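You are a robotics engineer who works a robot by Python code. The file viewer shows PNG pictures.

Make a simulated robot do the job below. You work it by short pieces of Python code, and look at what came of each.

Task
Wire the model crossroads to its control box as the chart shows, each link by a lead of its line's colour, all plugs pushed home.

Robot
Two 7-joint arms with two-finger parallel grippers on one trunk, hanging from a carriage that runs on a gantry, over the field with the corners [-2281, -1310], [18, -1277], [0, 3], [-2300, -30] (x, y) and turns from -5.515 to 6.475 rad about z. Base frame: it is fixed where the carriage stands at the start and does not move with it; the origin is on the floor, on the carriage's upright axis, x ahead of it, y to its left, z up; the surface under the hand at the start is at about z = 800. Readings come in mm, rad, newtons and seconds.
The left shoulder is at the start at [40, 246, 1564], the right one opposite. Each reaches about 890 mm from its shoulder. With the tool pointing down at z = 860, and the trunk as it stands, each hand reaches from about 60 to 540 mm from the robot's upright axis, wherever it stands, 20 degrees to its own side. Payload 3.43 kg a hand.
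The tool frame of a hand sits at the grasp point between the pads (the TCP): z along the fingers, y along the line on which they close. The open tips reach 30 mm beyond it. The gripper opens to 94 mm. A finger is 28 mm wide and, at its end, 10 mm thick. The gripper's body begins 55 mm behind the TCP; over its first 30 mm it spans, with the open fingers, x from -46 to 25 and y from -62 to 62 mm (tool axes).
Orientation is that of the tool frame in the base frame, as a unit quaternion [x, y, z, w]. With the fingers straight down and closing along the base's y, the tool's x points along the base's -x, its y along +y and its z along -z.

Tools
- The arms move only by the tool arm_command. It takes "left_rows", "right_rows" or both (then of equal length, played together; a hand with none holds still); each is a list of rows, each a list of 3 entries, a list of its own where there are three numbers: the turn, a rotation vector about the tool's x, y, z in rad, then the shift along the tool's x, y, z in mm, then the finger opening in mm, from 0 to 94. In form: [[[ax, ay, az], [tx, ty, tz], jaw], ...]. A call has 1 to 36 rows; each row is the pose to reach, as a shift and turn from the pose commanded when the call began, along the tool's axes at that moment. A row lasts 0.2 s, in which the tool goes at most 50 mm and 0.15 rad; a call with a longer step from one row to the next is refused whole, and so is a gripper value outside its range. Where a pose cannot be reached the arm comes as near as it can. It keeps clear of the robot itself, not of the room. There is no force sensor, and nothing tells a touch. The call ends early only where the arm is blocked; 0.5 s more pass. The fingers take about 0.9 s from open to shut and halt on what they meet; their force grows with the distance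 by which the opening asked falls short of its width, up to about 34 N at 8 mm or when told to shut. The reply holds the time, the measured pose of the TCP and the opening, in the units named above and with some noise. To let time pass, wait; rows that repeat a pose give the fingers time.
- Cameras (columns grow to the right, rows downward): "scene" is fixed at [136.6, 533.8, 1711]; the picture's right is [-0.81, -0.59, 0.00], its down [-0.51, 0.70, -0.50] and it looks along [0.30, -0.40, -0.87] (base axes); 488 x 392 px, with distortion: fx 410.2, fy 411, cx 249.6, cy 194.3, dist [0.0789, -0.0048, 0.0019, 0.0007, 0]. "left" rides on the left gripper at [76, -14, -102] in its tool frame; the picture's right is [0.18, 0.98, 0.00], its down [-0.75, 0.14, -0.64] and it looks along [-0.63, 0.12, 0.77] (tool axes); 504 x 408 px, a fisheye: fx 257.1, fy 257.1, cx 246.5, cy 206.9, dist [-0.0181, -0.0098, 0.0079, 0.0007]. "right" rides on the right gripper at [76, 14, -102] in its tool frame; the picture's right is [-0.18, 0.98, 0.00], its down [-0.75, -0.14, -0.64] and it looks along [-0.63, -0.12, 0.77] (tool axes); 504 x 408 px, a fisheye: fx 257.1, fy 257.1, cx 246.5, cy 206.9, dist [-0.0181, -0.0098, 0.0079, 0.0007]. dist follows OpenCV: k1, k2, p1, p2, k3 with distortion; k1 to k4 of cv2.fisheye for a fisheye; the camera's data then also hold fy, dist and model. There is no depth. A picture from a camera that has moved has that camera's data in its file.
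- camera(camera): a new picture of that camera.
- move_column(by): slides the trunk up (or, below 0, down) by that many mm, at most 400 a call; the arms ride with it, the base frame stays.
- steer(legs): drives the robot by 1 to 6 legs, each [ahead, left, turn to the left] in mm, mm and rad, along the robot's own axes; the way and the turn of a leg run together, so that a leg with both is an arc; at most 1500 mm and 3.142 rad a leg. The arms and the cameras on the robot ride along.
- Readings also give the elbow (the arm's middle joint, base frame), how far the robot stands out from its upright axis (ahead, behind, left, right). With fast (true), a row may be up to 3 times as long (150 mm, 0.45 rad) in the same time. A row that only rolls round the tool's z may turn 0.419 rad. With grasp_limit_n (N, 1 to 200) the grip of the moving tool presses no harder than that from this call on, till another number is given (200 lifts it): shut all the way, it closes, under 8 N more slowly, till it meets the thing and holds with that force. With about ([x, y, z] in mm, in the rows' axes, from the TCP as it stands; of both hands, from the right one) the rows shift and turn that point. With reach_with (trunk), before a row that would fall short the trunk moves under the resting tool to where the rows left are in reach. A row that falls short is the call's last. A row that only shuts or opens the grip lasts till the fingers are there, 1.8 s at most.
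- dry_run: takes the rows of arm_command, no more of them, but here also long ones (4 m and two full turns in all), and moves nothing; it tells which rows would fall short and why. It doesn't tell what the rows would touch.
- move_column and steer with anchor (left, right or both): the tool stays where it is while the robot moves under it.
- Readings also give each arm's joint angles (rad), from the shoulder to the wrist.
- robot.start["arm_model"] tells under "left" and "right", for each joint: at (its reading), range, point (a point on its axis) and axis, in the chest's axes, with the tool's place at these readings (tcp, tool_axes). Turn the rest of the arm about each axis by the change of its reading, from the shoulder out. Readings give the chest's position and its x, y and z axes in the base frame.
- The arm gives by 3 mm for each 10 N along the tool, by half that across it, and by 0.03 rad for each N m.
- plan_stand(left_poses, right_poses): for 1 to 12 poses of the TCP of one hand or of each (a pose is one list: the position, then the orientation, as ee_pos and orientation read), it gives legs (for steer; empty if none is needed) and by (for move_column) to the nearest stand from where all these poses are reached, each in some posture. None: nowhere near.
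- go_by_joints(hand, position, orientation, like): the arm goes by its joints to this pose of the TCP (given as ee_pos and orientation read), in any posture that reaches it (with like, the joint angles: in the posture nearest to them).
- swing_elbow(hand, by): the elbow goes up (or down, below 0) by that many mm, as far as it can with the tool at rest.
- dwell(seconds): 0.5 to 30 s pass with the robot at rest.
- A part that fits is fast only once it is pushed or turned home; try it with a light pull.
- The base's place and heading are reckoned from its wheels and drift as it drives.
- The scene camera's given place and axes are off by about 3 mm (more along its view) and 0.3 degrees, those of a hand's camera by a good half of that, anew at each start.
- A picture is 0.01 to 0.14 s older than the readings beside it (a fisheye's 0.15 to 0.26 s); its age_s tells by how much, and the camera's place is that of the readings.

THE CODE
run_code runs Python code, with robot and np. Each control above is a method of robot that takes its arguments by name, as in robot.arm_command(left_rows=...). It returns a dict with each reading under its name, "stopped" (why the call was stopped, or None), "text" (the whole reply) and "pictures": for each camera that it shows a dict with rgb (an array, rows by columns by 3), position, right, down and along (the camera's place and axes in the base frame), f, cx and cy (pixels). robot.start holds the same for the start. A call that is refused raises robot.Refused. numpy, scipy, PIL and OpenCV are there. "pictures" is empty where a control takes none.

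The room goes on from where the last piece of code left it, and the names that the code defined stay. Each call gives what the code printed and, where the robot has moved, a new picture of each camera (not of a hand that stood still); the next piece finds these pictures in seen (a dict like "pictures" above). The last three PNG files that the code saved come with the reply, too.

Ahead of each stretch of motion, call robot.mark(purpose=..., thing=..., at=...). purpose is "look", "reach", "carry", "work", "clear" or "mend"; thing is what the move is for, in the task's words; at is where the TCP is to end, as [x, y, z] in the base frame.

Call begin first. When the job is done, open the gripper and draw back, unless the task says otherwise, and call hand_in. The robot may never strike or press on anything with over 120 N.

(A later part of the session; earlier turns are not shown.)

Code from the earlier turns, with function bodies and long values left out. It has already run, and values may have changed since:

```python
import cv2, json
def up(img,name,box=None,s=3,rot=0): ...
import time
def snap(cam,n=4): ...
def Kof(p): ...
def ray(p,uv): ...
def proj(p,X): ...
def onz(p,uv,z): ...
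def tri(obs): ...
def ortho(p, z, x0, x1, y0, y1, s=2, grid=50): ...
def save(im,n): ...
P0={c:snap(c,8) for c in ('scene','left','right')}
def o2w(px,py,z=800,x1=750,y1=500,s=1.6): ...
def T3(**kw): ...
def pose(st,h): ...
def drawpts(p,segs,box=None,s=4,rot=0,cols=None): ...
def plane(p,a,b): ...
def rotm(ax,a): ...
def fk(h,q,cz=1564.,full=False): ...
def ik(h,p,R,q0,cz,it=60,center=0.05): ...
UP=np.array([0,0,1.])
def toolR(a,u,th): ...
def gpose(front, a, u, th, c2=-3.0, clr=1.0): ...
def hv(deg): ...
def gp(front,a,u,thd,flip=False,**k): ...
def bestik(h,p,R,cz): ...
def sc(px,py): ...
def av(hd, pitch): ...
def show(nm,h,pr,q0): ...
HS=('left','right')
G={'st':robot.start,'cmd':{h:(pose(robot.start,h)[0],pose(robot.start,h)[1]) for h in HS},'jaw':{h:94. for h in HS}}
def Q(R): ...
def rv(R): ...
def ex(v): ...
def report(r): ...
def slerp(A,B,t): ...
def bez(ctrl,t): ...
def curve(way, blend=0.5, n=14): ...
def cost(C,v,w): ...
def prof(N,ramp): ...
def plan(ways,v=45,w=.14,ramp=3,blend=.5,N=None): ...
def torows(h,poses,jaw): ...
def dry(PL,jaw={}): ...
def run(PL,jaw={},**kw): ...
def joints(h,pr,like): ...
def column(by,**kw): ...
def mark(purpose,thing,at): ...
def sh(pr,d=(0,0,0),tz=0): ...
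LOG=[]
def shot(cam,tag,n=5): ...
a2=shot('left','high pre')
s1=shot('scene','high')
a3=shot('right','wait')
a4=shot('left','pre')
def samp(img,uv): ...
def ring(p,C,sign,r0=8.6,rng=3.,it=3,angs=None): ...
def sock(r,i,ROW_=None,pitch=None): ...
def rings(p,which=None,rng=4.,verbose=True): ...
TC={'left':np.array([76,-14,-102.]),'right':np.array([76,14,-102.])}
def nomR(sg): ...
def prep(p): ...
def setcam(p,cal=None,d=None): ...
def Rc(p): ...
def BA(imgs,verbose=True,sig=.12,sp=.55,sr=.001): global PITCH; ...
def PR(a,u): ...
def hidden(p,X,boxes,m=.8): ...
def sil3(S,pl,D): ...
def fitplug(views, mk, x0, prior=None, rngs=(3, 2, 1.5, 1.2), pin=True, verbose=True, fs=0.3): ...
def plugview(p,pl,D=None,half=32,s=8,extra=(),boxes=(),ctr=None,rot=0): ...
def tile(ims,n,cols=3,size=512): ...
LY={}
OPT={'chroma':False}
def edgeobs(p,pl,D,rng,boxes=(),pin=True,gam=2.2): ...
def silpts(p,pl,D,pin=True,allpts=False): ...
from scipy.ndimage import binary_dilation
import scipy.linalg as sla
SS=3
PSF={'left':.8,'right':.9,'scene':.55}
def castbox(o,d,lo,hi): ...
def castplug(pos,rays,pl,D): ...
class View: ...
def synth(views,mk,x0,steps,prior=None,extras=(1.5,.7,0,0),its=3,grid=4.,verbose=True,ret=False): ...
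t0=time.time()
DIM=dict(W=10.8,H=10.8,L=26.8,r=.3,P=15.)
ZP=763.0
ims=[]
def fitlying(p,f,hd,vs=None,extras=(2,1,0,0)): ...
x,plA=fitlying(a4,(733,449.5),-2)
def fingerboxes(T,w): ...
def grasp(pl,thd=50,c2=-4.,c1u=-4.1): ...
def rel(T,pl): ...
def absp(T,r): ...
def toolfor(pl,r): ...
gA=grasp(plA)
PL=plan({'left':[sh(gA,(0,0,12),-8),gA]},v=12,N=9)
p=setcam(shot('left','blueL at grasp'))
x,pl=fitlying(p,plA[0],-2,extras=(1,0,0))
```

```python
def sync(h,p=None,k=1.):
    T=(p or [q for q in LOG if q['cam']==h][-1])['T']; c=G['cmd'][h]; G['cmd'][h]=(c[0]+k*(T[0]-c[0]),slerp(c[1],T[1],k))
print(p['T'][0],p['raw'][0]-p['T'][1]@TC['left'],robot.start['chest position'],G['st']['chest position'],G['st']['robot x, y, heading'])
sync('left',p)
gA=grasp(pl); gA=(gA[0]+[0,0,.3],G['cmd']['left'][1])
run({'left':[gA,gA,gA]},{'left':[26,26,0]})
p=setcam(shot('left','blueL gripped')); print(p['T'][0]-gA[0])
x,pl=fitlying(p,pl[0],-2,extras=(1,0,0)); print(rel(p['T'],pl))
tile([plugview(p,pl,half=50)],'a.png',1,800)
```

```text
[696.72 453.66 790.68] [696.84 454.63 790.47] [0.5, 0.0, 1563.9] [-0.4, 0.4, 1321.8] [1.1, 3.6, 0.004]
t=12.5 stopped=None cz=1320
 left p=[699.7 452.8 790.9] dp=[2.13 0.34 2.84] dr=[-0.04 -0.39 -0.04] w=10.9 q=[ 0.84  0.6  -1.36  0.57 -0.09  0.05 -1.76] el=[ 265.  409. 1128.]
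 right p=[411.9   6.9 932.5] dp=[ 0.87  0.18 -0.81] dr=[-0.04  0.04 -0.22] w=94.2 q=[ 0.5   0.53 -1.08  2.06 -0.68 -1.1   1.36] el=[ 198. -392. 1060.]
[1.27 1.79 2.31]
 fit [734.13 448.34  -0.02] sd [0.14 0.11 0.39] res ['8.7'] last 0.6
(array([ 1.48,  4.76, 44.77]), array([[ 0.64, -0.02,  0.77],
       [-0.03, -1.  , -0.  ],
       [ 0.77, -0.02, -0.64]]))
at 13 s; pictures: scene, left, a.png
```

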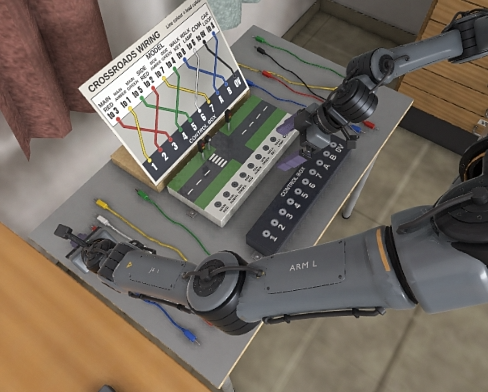

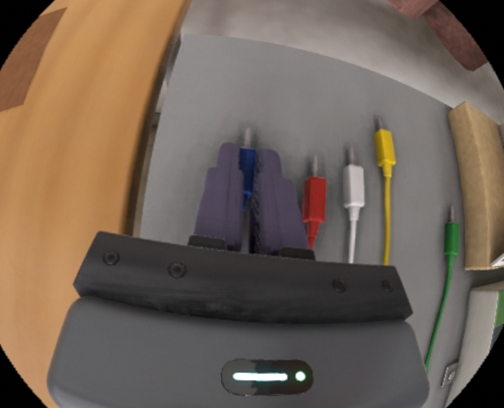

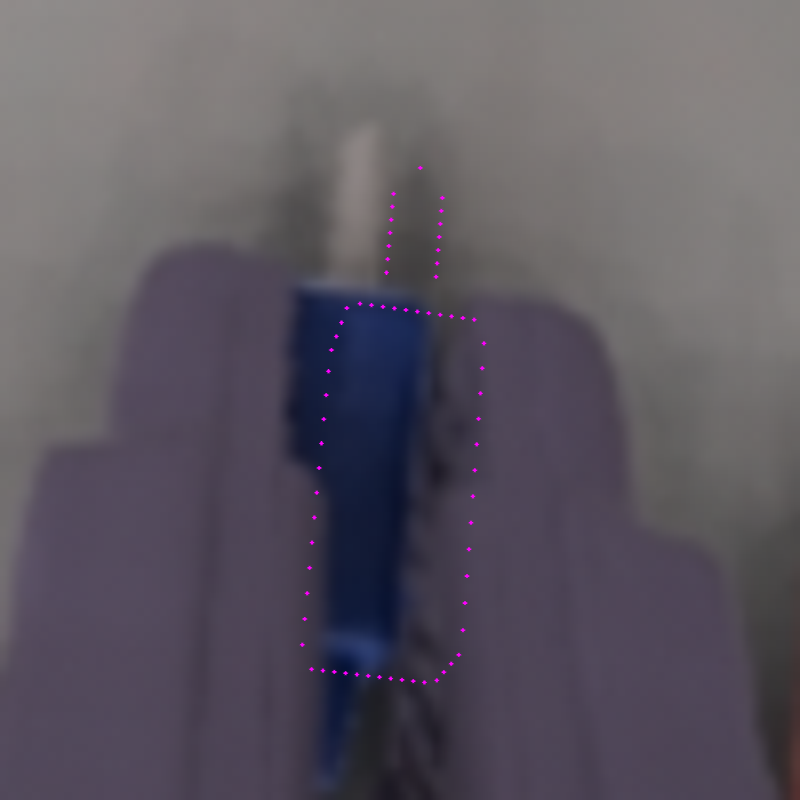

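```python
rA=(np.array([1.9,0,45.3]),rel(grasp(plA),plA)[1])
def plugpose(P,hd,pitch): return np.array(P,float),PR(*av(hd,pitch))
def sim(h,poses,q=None,cz=None,every=3):
    q=np.array(q if q is not None else G['st'][h+'_joint angles']); cz=cz or G['st']['chest position'][2]; 
    for i,(p,R) in enumerate(poses):
        q,e,m,el=ik(h,p,R,q,cz,it=12,center=.01)
        if i%every==0 or i==len(poses)-1: print('  ',i,p.round(),q,'e %.0f m %.2f'%(e,m),el.round())
    return q
c=G['cmd']['left']
W=[sh(c,(-5,0,90)),toolfor(plugpose((540,430,1200),0,10),rA),toolfor(plugpose((570,120,1200),0,10),rA)]
PL=plan({'left':W},v=42,blend=[.5,.35],ramp=6)
sim('left',PL['left']); dry(PL)
```

```text
0 [697. 452. 790.] [ 0.85  0.61 -1.37  0.58 -0.1   0.04 -1.76] e 0 m 0.55 [ 265.  415. 1129.]
   3 [693. 452. 847.] [ 0.88  0.81 -1.35  0.93 -0.17 -0.12 -1.73] e 0 m 0.90 [ 242.  469. 1162.]
   6 [648. 447. 952.] [ 0.9   1.12 -1.28  1.46 -0.26 -0.33 -1.63] e 0 m 1.05 [ 182.  538. 1218.]
   9 [ 592.  441. 1057.] [ 0.94  1.38 -1.21  1.85 -0.37 -0.44 -1.48] e 0 m 0.66 [ 121.  574. 1275.]
   12 [ 535.  425. 1160.] [ 1.04  1.59 -1.1   2.15 -0.57 -0.48 -1.27] e 0 m 0.36 [  65.  586. 1322.]
   15 [ 509.  334. 1220.] [ 1.19  1.41 -0.95  2.36 -1.06 -0.66 -0.87] e 0 m 0.15 [ 122.  576. 1308.]
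   18 [ 521.  214. 1221.] [ 1.63  0.93 -1.37  2.33 -1.47 -0.83 -0.27] e 13 m 0.00 [ 265.  500. 1341.]
   21 [ 529.  131. 1221.] [ 1.99  0.58 -1.78  2.23 -1.46 -0.76  0.1 ] e 0 m 0.00 [ 317.  406. 1436.]
   23 [ 530.  120. 1221.] [ 2.04  0.52 -1.85  2.22 -1.43 -0.74  0.14] e 0 m 0.04 [ 319.  389. 1454.]
DRY {'left': 24} every row is in reach
at 13 s; pictures: scene
```

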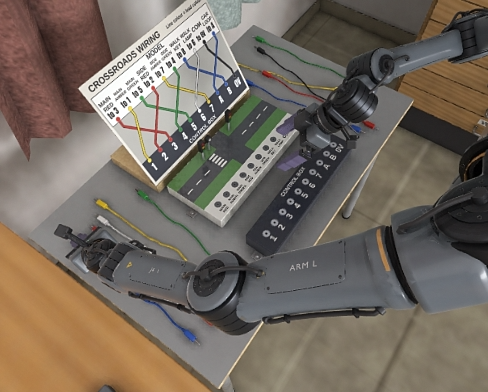

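```python
for hd,pt in ((-30,20),(-30,30),(0,35)):
    W=[sh(c,(-5,0,90)),toolfor(plugpose((560,430,1215),0,pt),rA),toolfor(plugpose((560,95,1215),hd,pt),rA)]
    PL=plan({'left':W},v=42,blend=[.5,.35],ramp=6); print(hd,pt)
    sim('left',PL['left'],every=4)
```

```text
-30 20
   0 [697. 452. 790.] [ 0.85  0.61 -1.37  0.58 -0.1   0.04 -1.76] e 0 m 0.55 [ 265.  415. 1129.]
   4 [683. 451. 881.] [ 0.88  0.91 -1.33  1.12 -0.19 -0.19 -1.7 ] e 0 m 1.08 [ 223.  495. 1179.]
   8 [ 619.  443. 1024.] [ 0.89  1.29 -1.24  1.72 -0.2  -0.41 -1.59] e 0 m 0.79 [ 141.  564. 1252.]
   12 [ 550.  426. 1163.] [ 0.96  1.6  -1.14  2.14 -0.26 -0.5  -1.43] e 0 m 0.38 [  62.  586. 1321.]
   16 [ 519.  310. 1229.] [ 1.05  1.54 -1.02  2.37 -0.46 -0.58 -1.32] e 0 m 0.15 [  81.  584. 1316.]
   20 [ 522.  170. 1229.] [ 1.12  1.17 -1.02  2.36 -0.64 -0.67 -1.32] e 0 m 0.15 [ 187.  548. 1267.]
   24 [ 523.  117. 1229.] [ 1.15  1.03 -1.04  2.33 -0.68 -0.69 -1.33] e 0 m 0.19 [ 227.  522. 1253.]
-30 30
   0 [697. 452. 790.] [ 0.85  0.61 -1.37  0.58 -0.1   0.04 -1.76] e 0 m 0.55 [ 265.  415. 1129.]
   4 [682. 451. 881.] [ 0.87  0.91 -1.33  1.12 -0.17 -0.19 -1.7 ] e 0 m 1.09 [ 222.  496. 1178.]
   8 [ 619.  443. 1020.] [ 0.84  1.29 -1.26  1.72 -0.06 -0.41 -1.64] e 0 m 0.79 [ 137.  564. 1247.]
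   12 [ 550.  427. 1154.] [ 0.84  1.61 -1.21  2.14  0.1  -0.51 -1.62] e 0 m 0.38 [  60.  586. 1318.]
   16 [ 517.  313. 1221.] [ 0.89  1.59 -1.14  2.38  0.08 -0.6  -1.66] e 0 m 0.13 [  66.  585. 1316.]
   20 [ 520.  171. 1221.] [ 0.95  1.24 -1.11  2.38 -0.08 -0.69 -1.73] e 0 m 0.13 [ 159.  557. 1252.]
   24 [ 521.  117. 1221.] [ 0.98  1.09 -1.13  2.35 -0.14 -0.71 -1.75] e 0 m 0.16 [ 197.  534. 1230.]
0 35
   0 [697. 452. 790.] [ 0.85  0.61 -1.37  0.58 -0.1   0.04 -1.76] e 0 m 0.55 [ 265.  415. 1129.]
   4 [683. 451. 880.] [ 0.87  0.91 -1.33  1.12 -0.16 -0.19 -1.71] e 0 m 1.09 [ 222.  496. 1177.]
   8 [ 620.  443. 1015.] [ 0.82  1.28 -1.27  1.71  0.01 -0.4  -1.67] e 0 m 0.81 [ 138.  562. 1242.]
   12 [ 553.  429. 1144.] [ 0.79  1.58 -1.24  2.11  0.27 -0.51 -1.71] e 0 m 0.40 [  66.  585. 1309.]
   16 [ 515.  312. 1217.] [ 0.8   1.45 -1.21  2.42  0.53 -0.87 -2.04] e 0 m 0.10 [  98.  579. 1279.]
   20 [ 515.  154. 1217.] [ 0.78  0.59 -1.3   2.35  1.47 -1.06 -3.  ] e 134 m 0.00 [ 256.  408. 1113.]
   24 [ 515.   95. 1217.] [ 0.66  0.27 -1.16  2.27  1.47 -0.97 -3.  ] e 230 m 0.00 [ 254.  310. 1064.]
at 13 s; pictures: none, as the robot has not moved
```

```python
W=[sh(c,(-5,0,90)),toolfor(plugpose((550,430,1215),0,20),rA),toolfor(plugpose((560,95,1215),-30,20),rA)]
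PL=plan({'left':W},v=38,blend=[.5,.35],ramp=7); print(len(PL['left']))
mark('carry','left blue lead, lifted so that its second plug hangs by the right hand',W[-1][0])
run(PL)
fr=[robot.camera(camera='right')['pictures']['right']['rgb'] for i in range(3)]
pr_=setcam(shot('right','hang1')); pl_=setcam(shot('left','hold1')); ps_=setcam(shot('scene','hold1'))
up(pr_['rgb'],'a.png',None,3,180); up(ps_['rgb'],'b.png',None,3); up(pl_['rgb'],'c.png',(190,100,310,260),7)
```

```text
28
t=18.6 stopped=None cz=1317
 left p=[ 524.1  113.2 1225.2] dp=[ 1.53 -3.41 -3.51] dr=[-0.27  0.06  0.08] w=10.8 q=[ 1.17  1.02 -1.06  2.32 -0.68 -0.69 -1.32] el=[ 230.  519. 1250.]
 right p=[411.7   6.3 933.2] dp=[ 0.67 -0.42 -0.11] dr=[-0.22  0.1  -0.14] w=94.2 q=[ 0.5   0.52 -1.06  2.07 -0.71 -1.1   1.38] el=[ 199. -391. 1056.]
at 23 s; pictures: scene, left, a.png, b.png, c.png
```

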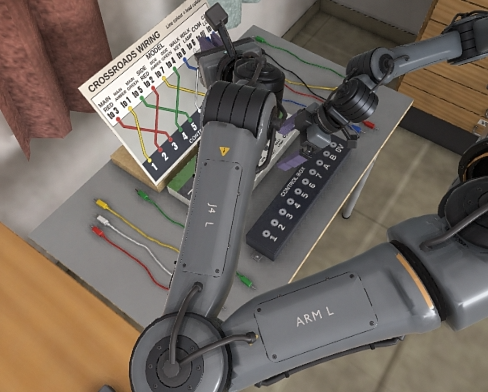

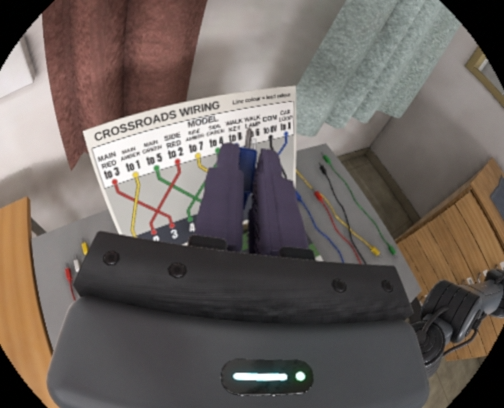

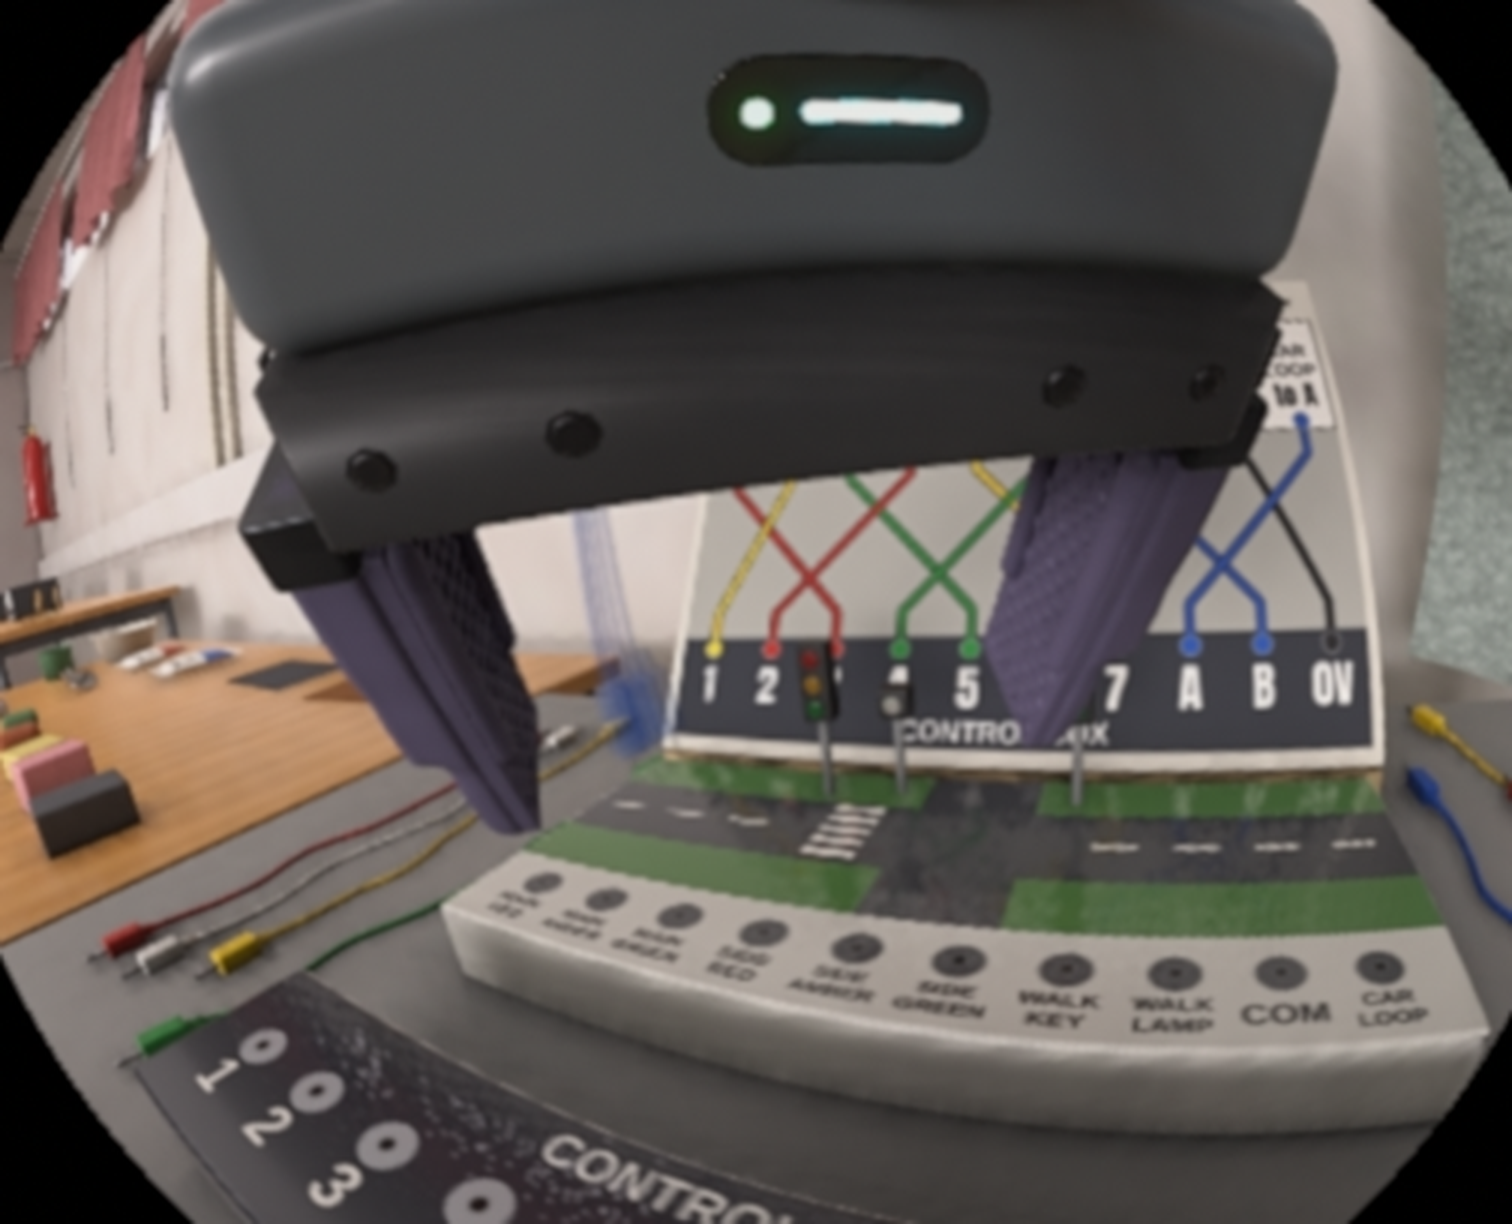

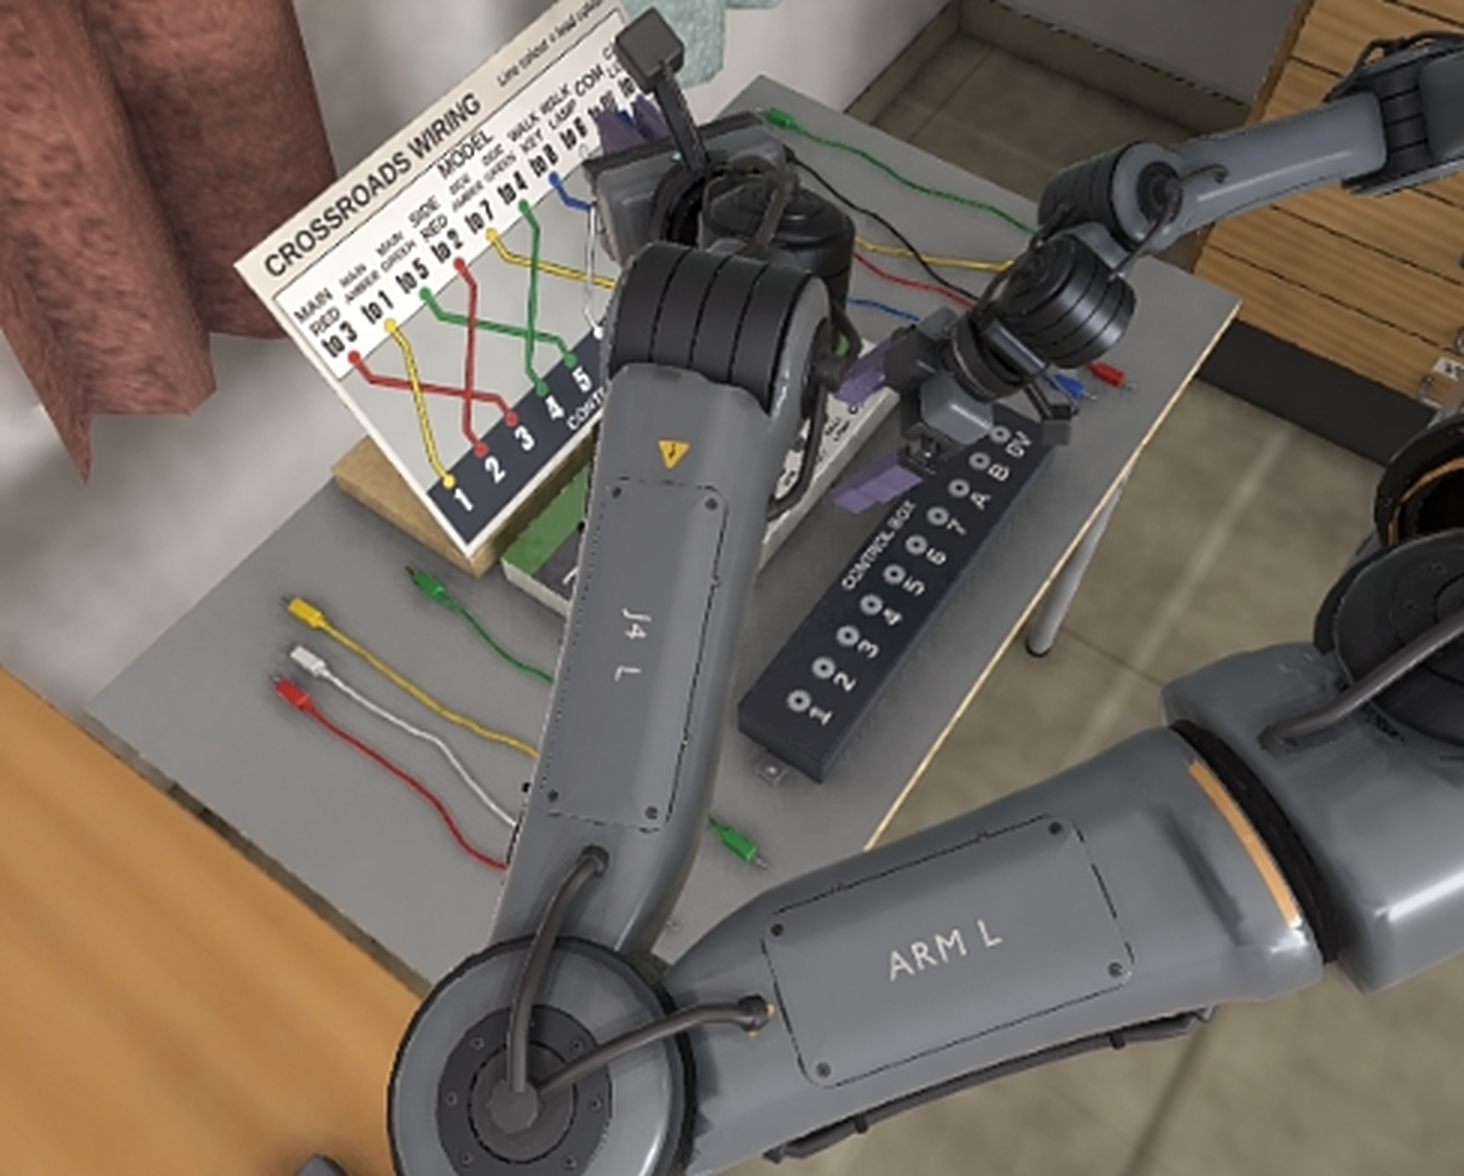

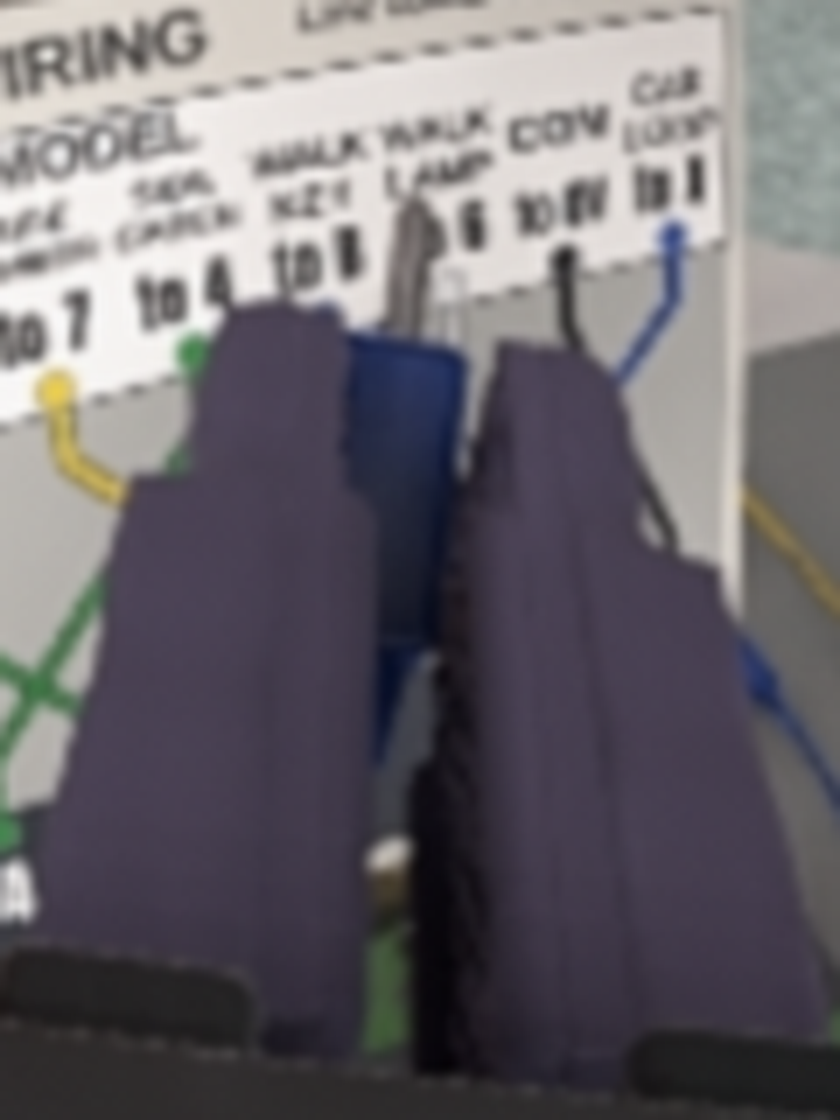

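```python
sync('left')
def frames(cam,n):
    return [robot.camera(camera=cam)['pictures'][cam]['rgb'] for i in range(n)]
fr=frames('right',10)
tile([np.ascontiguousarray(f[130:250,235:355][::-1,::-1]) for f in fr],'a.png',5,320)
```

```text
at 23 s; pictures: a.png
```

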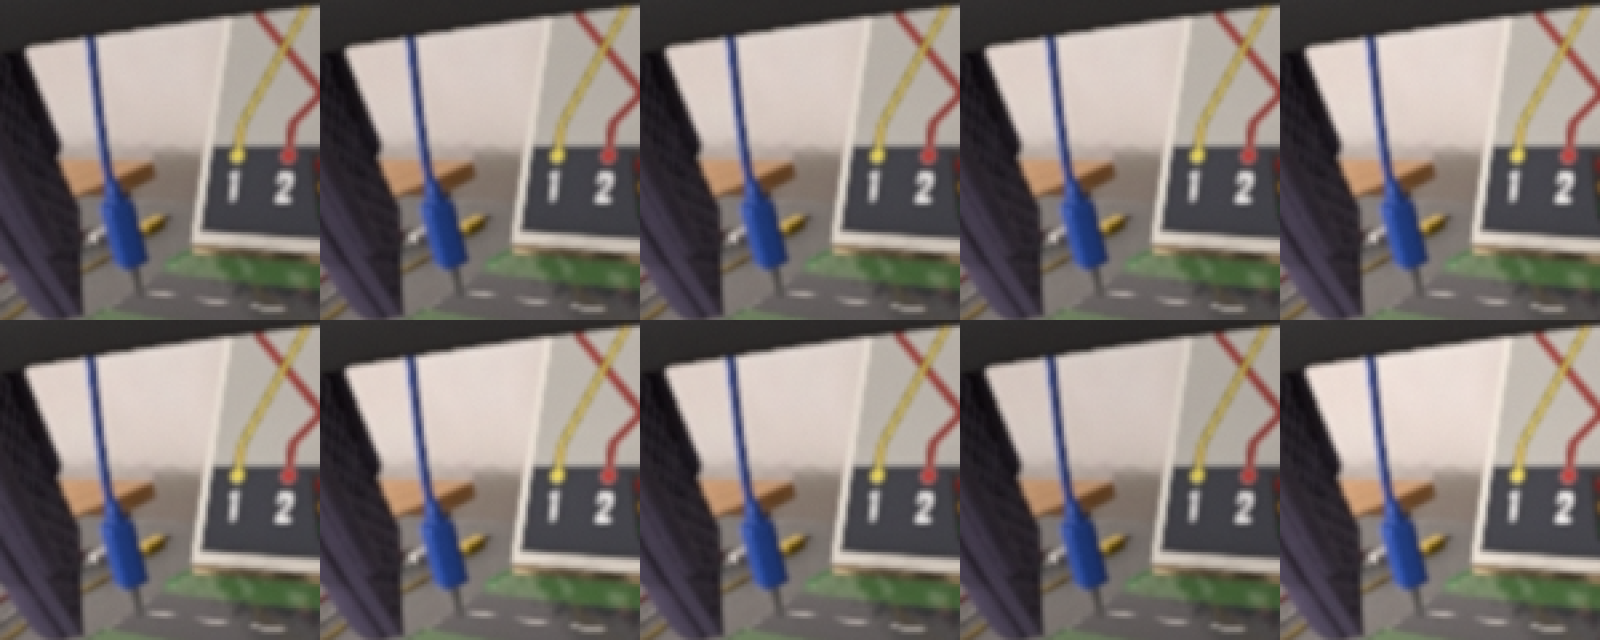

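```python
def hangpose(x): # x: front xyz, tilt about x, tilt about y (deg), heading of the plug's u face
    return np.array(x[:3],float),ex(np.radians([x[3],x[4],0]))@PR(-UP,hv(x[5]))
def boxesfor(p):
    return fingerboxes(p['T'],p['w']) if p['cam'] in HS else ()
def fithang(ps,x0,extras=(2,1,0,0),sp=(30,30,30,10,10,25),its=3):
    x0=np.array(x0,float)
    x=synth([(p,boxesfor(p)) for p in ps],lambda x:(hangpose(x),DIM),x0,[.3,.3,.3,1,1,3],prior=lambda x:(x-x0)/np.array(sp,float),extras=extras,its=its); return x
h1=setcam(shot('right','hang1b')); h1['rings']=rings(h1,rng=3,verbose=False); print(len(h1['rings']))
uv=(354-135/2.667,249-267/2.667); d=ray(h1,uv)[0]
for D_ in (270,290,310): print(h1['position']+d*D_)
x=fithang([h1],[*(h1['position']+d*290),0,0,240]); xB=x
tile([plugview(h1,hangpose(x),rot=1)],'a.png',1,700)
```

```text
13
[485.67 120.51 863.34]
[499.28 133.23 856.05]
[512.88 145.95 848.77]
 fit [497.64 133.29 858.68  -8.3    3.72 253.04] sd [0.68 0.63 0.38 1.55 1.62 1.26] res ['10.2'] last 1.7
at 23 s; pictures: a.png
```

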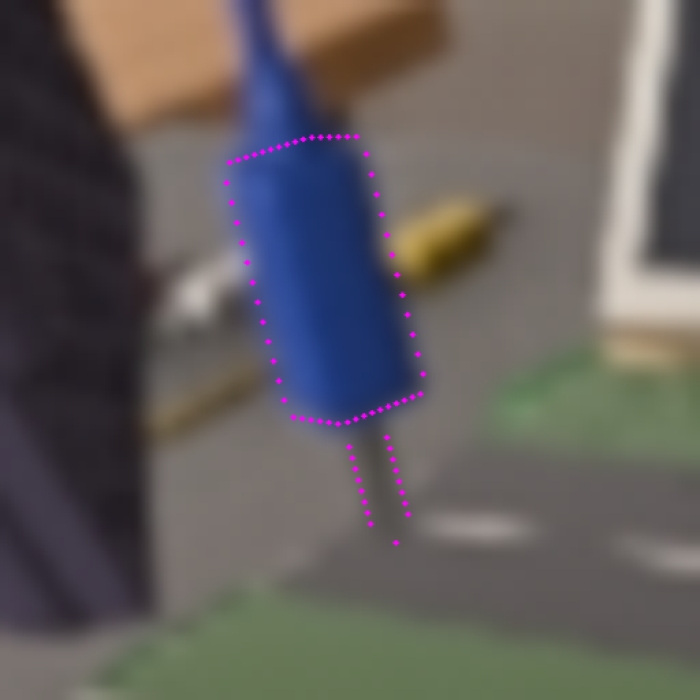

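```python
xB=fithang([h1],xB,extras=(0,0))
def take(pl): return grasp(pl,50,c2=-5,c1u=-12)
pre=sh(take(hangpose([*xB[:3],xB[3]*.7,xB[4]*.7,xB[5]])),(0,0,0),-50)
PL=plan({'right':[pre]},v=30,w=.12); sim('right',PL['right'])
mark('reach','second plug of the left blue lead',take(hangpose(xB))[0])
run(PL,{'right':40})
h2=setcam(shot('right','hang2')); h2['rings']=rings(h2,rng=3,verbose=False); print(len(h2['rings']))
l2=setcam(shot('left','hold2'))
BA(LOG)
tile([plugview(h2,hangpose(xB),half=60,rot=1),h2['rgb'][::-1,::-1]],'a.png',2,800)
```

```text
fit [499.85 135.53 857.65  -6.58   2.64 252.59] sd [0.56 0.56 0.36 1.72 1.86 1.35] res ['10.0'] last 2.9
   0 [412.   8. 933.] [ 0.5   0.52 -1.06  2.06 -0.72 -1.09  1.37] e 0 m 0.45 [ 201. -390. 1055.]
   3 [439.  39. 934.] [ 0.6   0.42 -1.01  1.9  -0.93 -0.9   1.31] e 0 m 0.54 [ 233. -360. 1061.]
   6 [470.  75. 935.] [ 0.75  0.31 -1.03  1.66 -1.05 -0.66  1.16] e 0 m 0.41 [ 276. -323. 1085.]
   9 [488.  95. 936.] [ 0.84  0.23 -1.06  1.5  -1.1  -0.52  1.04] e 0 m 0.37 [ 301. -298. 1105.]
t=25.5 stopped=None cz=1322
 left p=[ 523.8  113.4 1224.8] dp=[-0.05 -0.57 -0.79] dr=[-0.09 -0.01  0.04] w=10.8 q=[ 1.15  1.02 -1.07  2.32 -0.66 -0.7  -1.34] el=[ 229.  519. 1254.]
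 right p=[489.   96.1 935.1] dp=[ 1.35  1.19 -0.81] dr=[ 0.05  0.   -0.02] w=39.9 q=[ 0.82  0.22 -1.04  1.48 -1.1  -0.54  1.01] el=[ 298. -294. 1103.]
6
   left start 11 rms 0.03 (array([ 0.05,  0.07, -0.05]), array([ 0.02, -0.01,  0.  ]))
   right start 14 rms 0.06 (array([-0.16, -0.39, -0.  ]), array([-0.03,  0.01, -0.02]))
   left high pre 4 rms 0.03 (array([ 0.1 ,  0.18, -0.28]), array([ 0.04, -0.01,  0.01]))
   right wait 13 rms 0.05 (array([0.63, 0.66, 0.55]), array([ 0.03, -0.04,  0.04]))
   left pre 2 rms 0.03 (array([ 0.07, -0.19,  0.3 ]), array([-0.02,  0.01,  0.01]))
   right hang1b 13 rms 0.05 (array([-0.38,  0.  ,  0.42]), array([-0.01,  0.02,  0.02]))
   right hang2 6 rms 0.06 (array([-0.33, -0.38, -0.93]), array([ 0.01,  0.01, -0.03]))
   scene high 16 rms 0.04 
m [500.27  19.79 798.49] 0.0130 b [352.6   18.15 808.64] 0.0135 pitch 36.006 sd [0.54 0.5  0.77] [0.55 0.55 0.76]
left [0.58 0.64 1.29] [-0.02 -0.01  0.  ] sd [0.74 0.71 0.77]
right [0.04 1.52 0.95] [-0.13 -0.15 -0.  ] sd [0.62 0.61 0.73]
scene [ 0.68  2.56 -0.27] [ 0.1  -0.07 -0.11] sd [2.13 1.67 1.81]
at 25 s; pictures: scene, right, a.png
```

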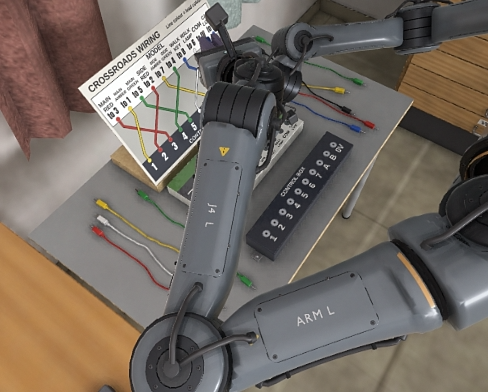

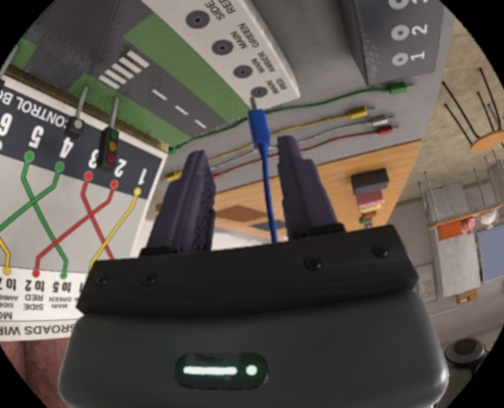

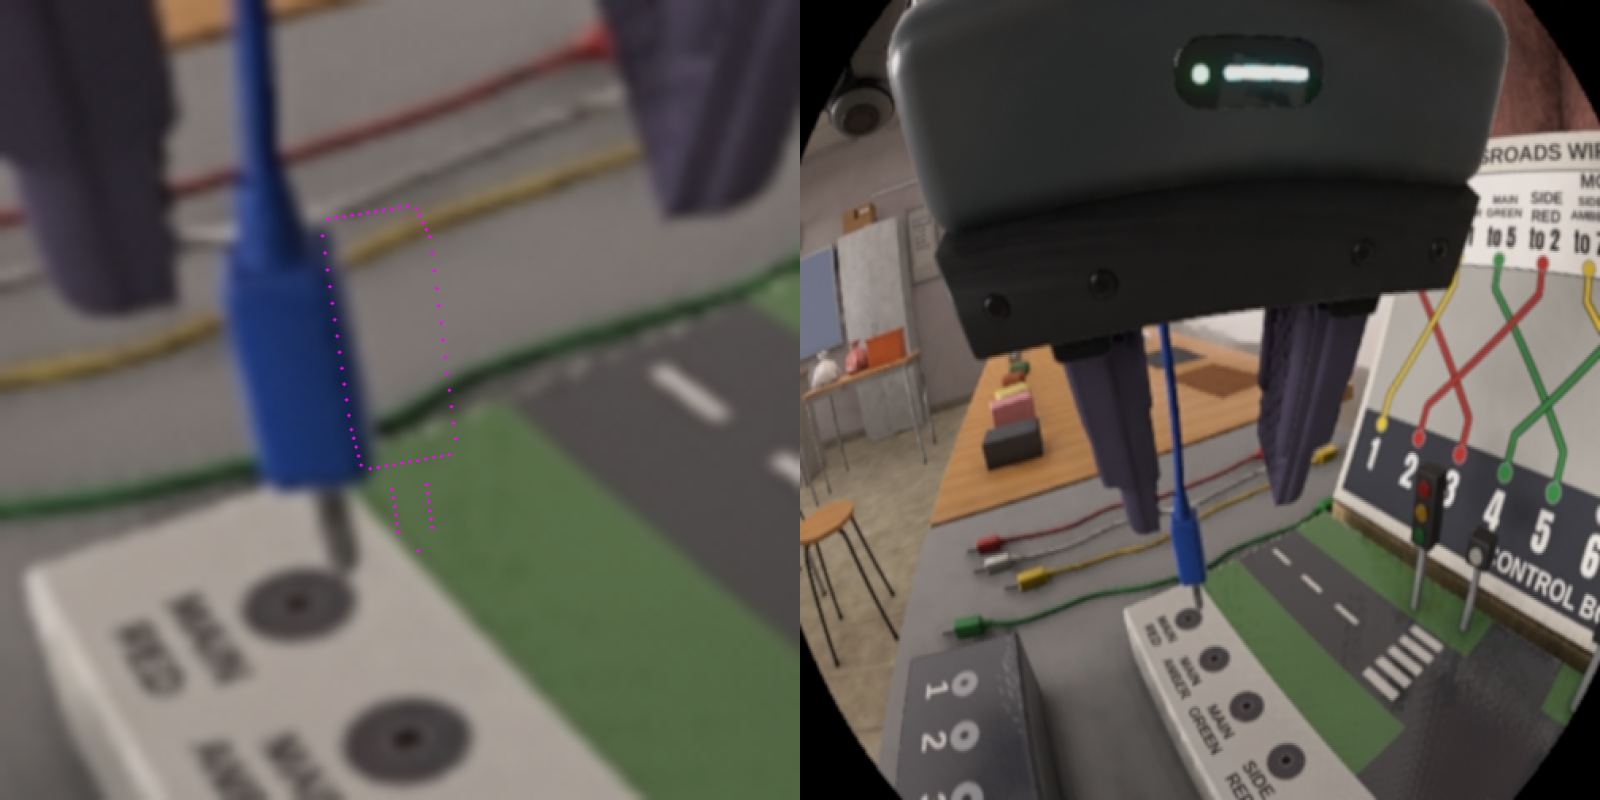

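```python
def pvpix(p,pl,px,py,half,size,rot,ctr=None):
    c=proj(p,pl[0]-pl[1][:,0]*6 if ctr is None else ctr)[0].round(); s=size/(2*half)
    if rot: px,py=size-1-px,size-1-py
    return np.array([c[0]-half+(px+.5)/s-.5,c[1]-half+(py+.5)/s-.5])
u2=pvpix(h2,hangpose(xB),322,480,60,800,1); u1=proj(h1,xB[:3])[0]
X,e=tri([(h1,u1),(h2,u2)]); print(X,e)
xB=fithang([h1,h2],[*X,*xB[3:]],extras=(1,0,0,0))
h3=setcam(shot('right','hang3')); h3['d']=h2['d']; setcam(h3); print(np.abs(h3['rgb'].astype(float)-h2['rgb'])[100:200,240:280].mean())
tile([plugview(h1,hangpose(xB),half=30,rot=1),plugview(h2,hangpose(xB),half=45,rot=1)],'a.png',2,700)
```

```text
[485.33 122.51 865.68] [array([0.5, 0.4]), array([-0.6, -0.8])]
 fit [487.78 125.91 864.85  -1.2   -2.26 249.7 ] sd [0.11 0.15 0.13 0.55 0.36 0.69] res ['11.3', '13.6'] last 0.2
1.6436666666666666
at 25 s; pictures: a.png
```

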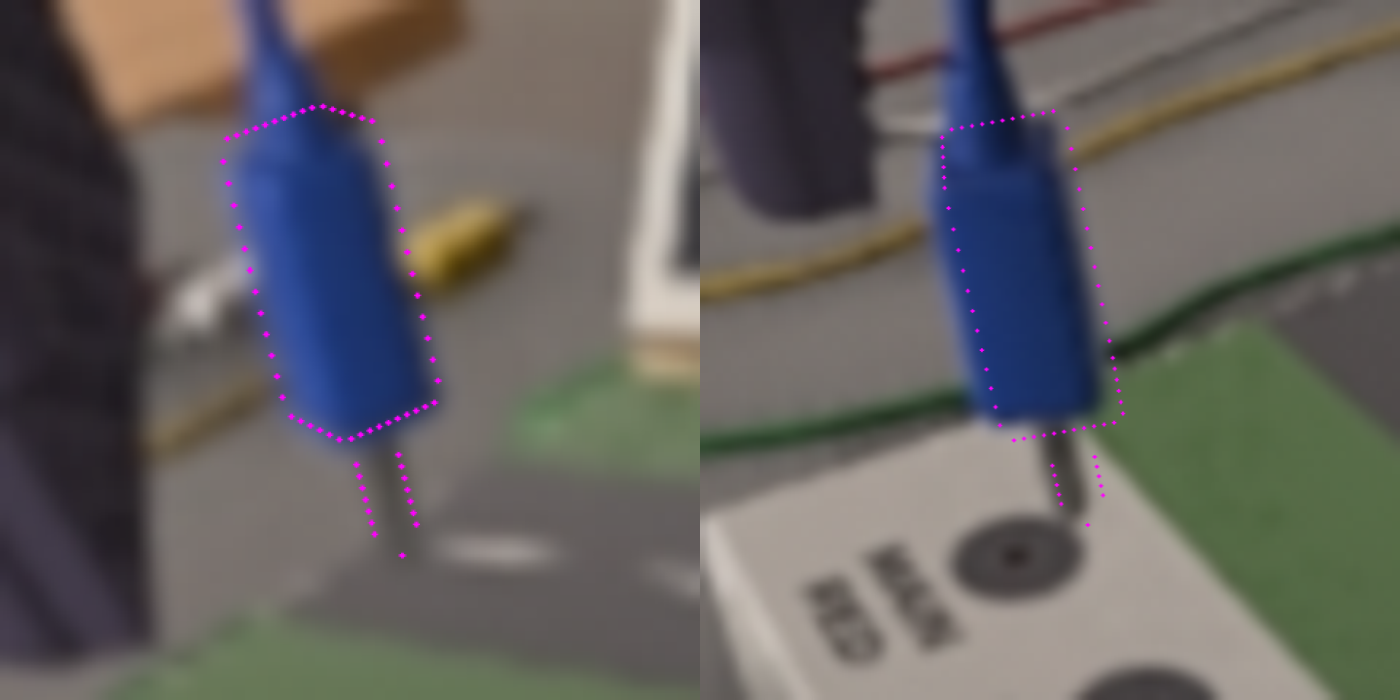

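```python
hs=[]
for i in range(3):
    r=robot.dwell(seconds=.5); G['st']=r; q=setcam(shot('right','hang4',3)); LOG.pop(); q['T0']=h2['T0']; q['d']=h2['d']; setcam(q); hs.append(q); print(r['clock'],r['right_ee_pos'])
xs=[]
for t in (0,10,20):
    xs.append(fithang([hs[-1]],[485.3,122.5,865.7,t,-3,250],extras=(1,0,0,0),sp=(30,30,30,20,20,25)))
tile([plugview(q,hangpose(xs[1]),half=45,rot=1) for q in [h2]+hs]+[plugview(h1,hangpose(xs[1]),half=30,rot=1),plugview(hs[-1],hangpose(xs[2]),half=45,rot=1)],'a.png',3,520)
```

```text
26.0 [488.7, 96.2, 935.1]
26.5 [488.7, 96.1, 935.0]
27.0 [488.7, 96.1, 935.1]
 fit [488.67 131.17 860.73  -1.1   -0.74 248.06] sd [0.2  0.35 0.3  0.88 0.49 1.41] res ['12.8'] last 0.7
 fit [489.12 131.91 860.16  -0.7   -0.74 247.68] sd [0.16 0.26 0.23 0.9  0.48 1.02] res ['12.8'] last 1.3
 fit [487.42 131.57 861.01  -0.9    0.56 259.  ] sd [0.18 0.46 0.38 0.81 0.36 1.35] res ['13.2'] last 1.1
at 27 s; pictures: scene, a.png
```

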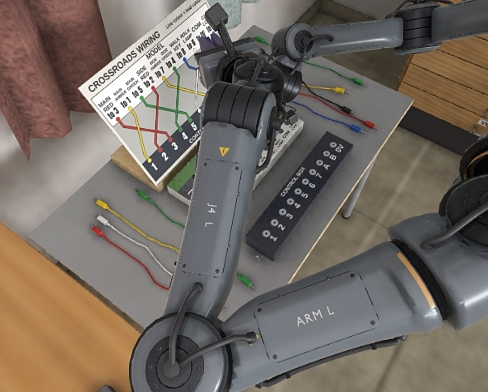

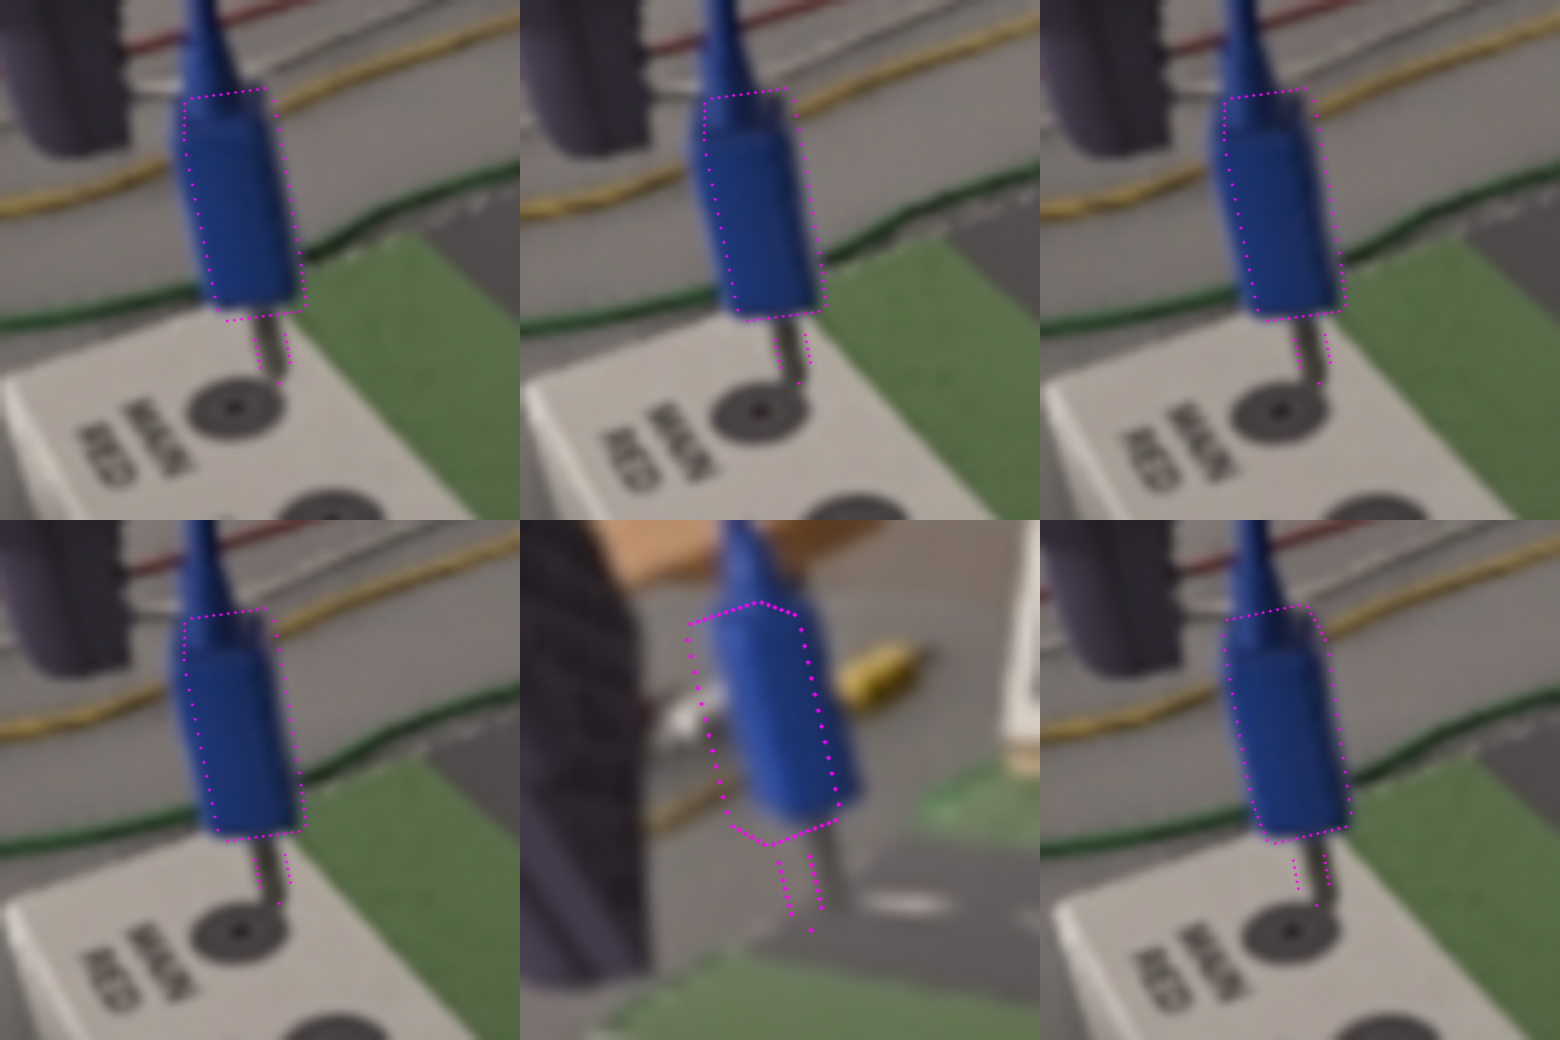

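```python
COL={'blue':(42,66,135),'red':(160,42,38),'yellow':(200,165,35),'green':(42,110,52),'white':(195,190,190),'black':(32,30,32)}
def synth(views,mk,x0,steps,prior=None,extras=(1.5,.7,0,0),its=3,grid=4.,verbose=True,ret=False,kc=4.):
    x=np.array(x0,float); steps=np.array(steps,float); n=len(x); cn=(np.array(COL[OPT['col']])/255.)**2.2
    for extra in extras:
        Vs=[View(p,*mk(x),b,extra,grid*(1+extra*.6)) for p,b in views]
        for it in range(its):
            Hs=np.zeros((n,n)); g=np.zeros(n); info=[]
            for V in Vs:
                A,ks=V.cov(*mk(x)); ks=np.array(ks); bg=np.clip(1-A.sum(1,keepdims=True),0,1); M=np.c_[A,V.B*bg]; nk=A.shape[1]
                body=np.isin(ks,(1,2,3,7,8)); pin=np.isin(ks,(4,5,6)); cb=A[:,np.isin(ks,(1,2,3))].sum(1)
                inn=cb>=.85*cb.max(); yy=V.y[inn]; cs=(yy@cn)/np.linalg.norm(yy,axis=1)/np.linalg.norm(cn); c0=np.median(yy[cs>=np.median(cs)],0)
                if extra>.5: c0=c0*.5+.5*cn*np.clip(c0@cn/(cn@cn),.3,2)
                pm=np.tile(V.y.mean(0),(M.shape[1],1)); pm[:nk][body]=c0; wm=np.median(V.w0); wc=255/2.2/max(c0.mean(),.012)**.545
                pw=np.full(M.shape[1],wm*.03); pw[:nk][body]=wc*kc; pw[:nk][pin]=wm*1.5; pm[:nk][pin]=.1
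                for rep in range(4):
                    w=V.w0*V.wr; Mw=M*w[:,None]; N=Mw.T@Mw; N[nk:,nk:]+=V.Rg.T@V.Rg*(wm*.6)**2; N+=np.diag(pw**2)
                    cf=sla.cho_factor(N); c=sla.cho_solve(cf,Mw.T@(V.y*w[:,None])+pw[:,None]**2*pm); e=(V.y-M@c); en=np.linalg.norm(e,axis=1)*V.w0/1.7
                    V.wr=1/np.sqrt(1+(en/max(3*np.median(en),5))**2)
                    pm[:nk][body]=np.clip(c[:nk][body]@c0/(c0@c0),.25,2.5)[:,None]*c0; pm[:nk][pin]=np.clip(c[:nk][pin].mean(1),.02,.6)[:,None]
                Bc=V.B@c[nk:]; J=[]
                for i in range(n):
                    dx=np.zeros(n); dx[i]=steps[i]*(1+extra); dA=(V.cov(*mk(x+dx),list(ks))[0]-V.cov(*mk(x-dx),list(ks))[0])/(2*dx[i])
                    J.append((dA@c[:nk]-dA.sum(1,keepdims=True)*Bc)*w[:,None])
                J=np.array(J); sig=max(np.sqrt(np.mean((e*w[:,None])**2)),1.5)*3.5
                for ch in range(3):
                    Jc=J[:,:,ch]; K=Jc@Mw; Hs+=(Jc@Jc.T-K@sla.cho_solve(cf,K.T))/sig**2; g+=Jc@(e[:,ch]*w)/sig**2
                V.model=M@c; info.append('%.1f'%np.sqrt(np.mean(en**2)))
            if prior:
                r=np.atleast_1d(prior(x)); Jp=np.array([(np.atleast_1d(prior(x+np.eye(n)[i]*1e-3))-r)/1e-3 for i in range(n)]).T; Hs+=Jp.T@Jp; g-=Jp.T@r
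            dx=np.linalg.solve(Hs+np.diag(1/(steps*40)**2),g)*1.4; dx*=min(1,(8*(1+extra))/np.abs(dx/steps).max()); x=x+dx
    sd=np.sqrt(np.diag(np.linalg.inv(Hs+np.diag(1/(steps*400)**2))))
    if verbose: print(' fit',x,'sd',sd,'res',info,'last',np.abs(dx/steps).max().round(1))
    return (x,Vs) if ret else x
def modelview(V):
    im=V.I.copy(); im[V.m]=V.model; f=lambda a:(np.clip(a,0,1)**(1/2.2)*255).astype(np.uint8)
    s=max(V.h,2*V.w); o=np.zeros((s,s,3),np.uint8); o[:V.h,:2*V.w]=np.hstack([f(V.I),f(im)]); return cv2.resize(o,(700,700),interpolation=cv2.INTER_CUBIC)
OPT['col']='blue'; q=hs[-1]; xs=[]
for t in (-10,0,12):
    xs.append(fithang([q],[485.3,124,864,t,-3,250],extras=(2,1,0,0,0),sp=(30,30,30,20,20,25)))
x2=fithang([h1,q],xs[1],extras=(2,1,0,0,0),sp=(30,30,30,20,20,25))
x,Vs=synth([(q,boxesfor(q))],lambda x:(hangpose(x),DIM),xs[1],[.3,.3,.3,1,1,3],extras=(0,),its=1,ret=True)
tile([plugview(q,hangpose(x),half=35,rot=1) for x in xs]+[plugview(h1,hangpose(x2),half=30,rot=1),plugview(q,hangpose(x2),half=35,rot=1),modelview(Vs[0])],'a.png',3,520)
```

```text
fit [495.96 154.16 840.13 -26.55   6.98 227.79] sd [0.18 0.42 0.34 1.34 0.53 1.08] res ['11.6'] last 1.0
 fit [495.95 153.95 840.45 -25.17   6.5  227.59] sd [0.17 0.43 0.34 1.42 0.59 1.12] res ['11.4'] last 2.0
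 fit [495.56 151.82 840.7  -32.61  11.66 257.62] sd [0.23 0.65 0.58 2.12 0.81 2.46] res ['11.1'] last 4.2
 fit [500.42 166.79 830.4  -24.64   6.61 225.65] sd [0.15 0.42 0.34 1.6  0.67 1.2 ] res ['10.1', '11.0'] last 1.4
 fit [495.82 153.6  840.22 -29.55   8.   227.63] sd [0.19 0.52 0.39 1.67 0.64 1.15] res ['10.9'] last 4.4
at 27 s; pictures: a.png
```

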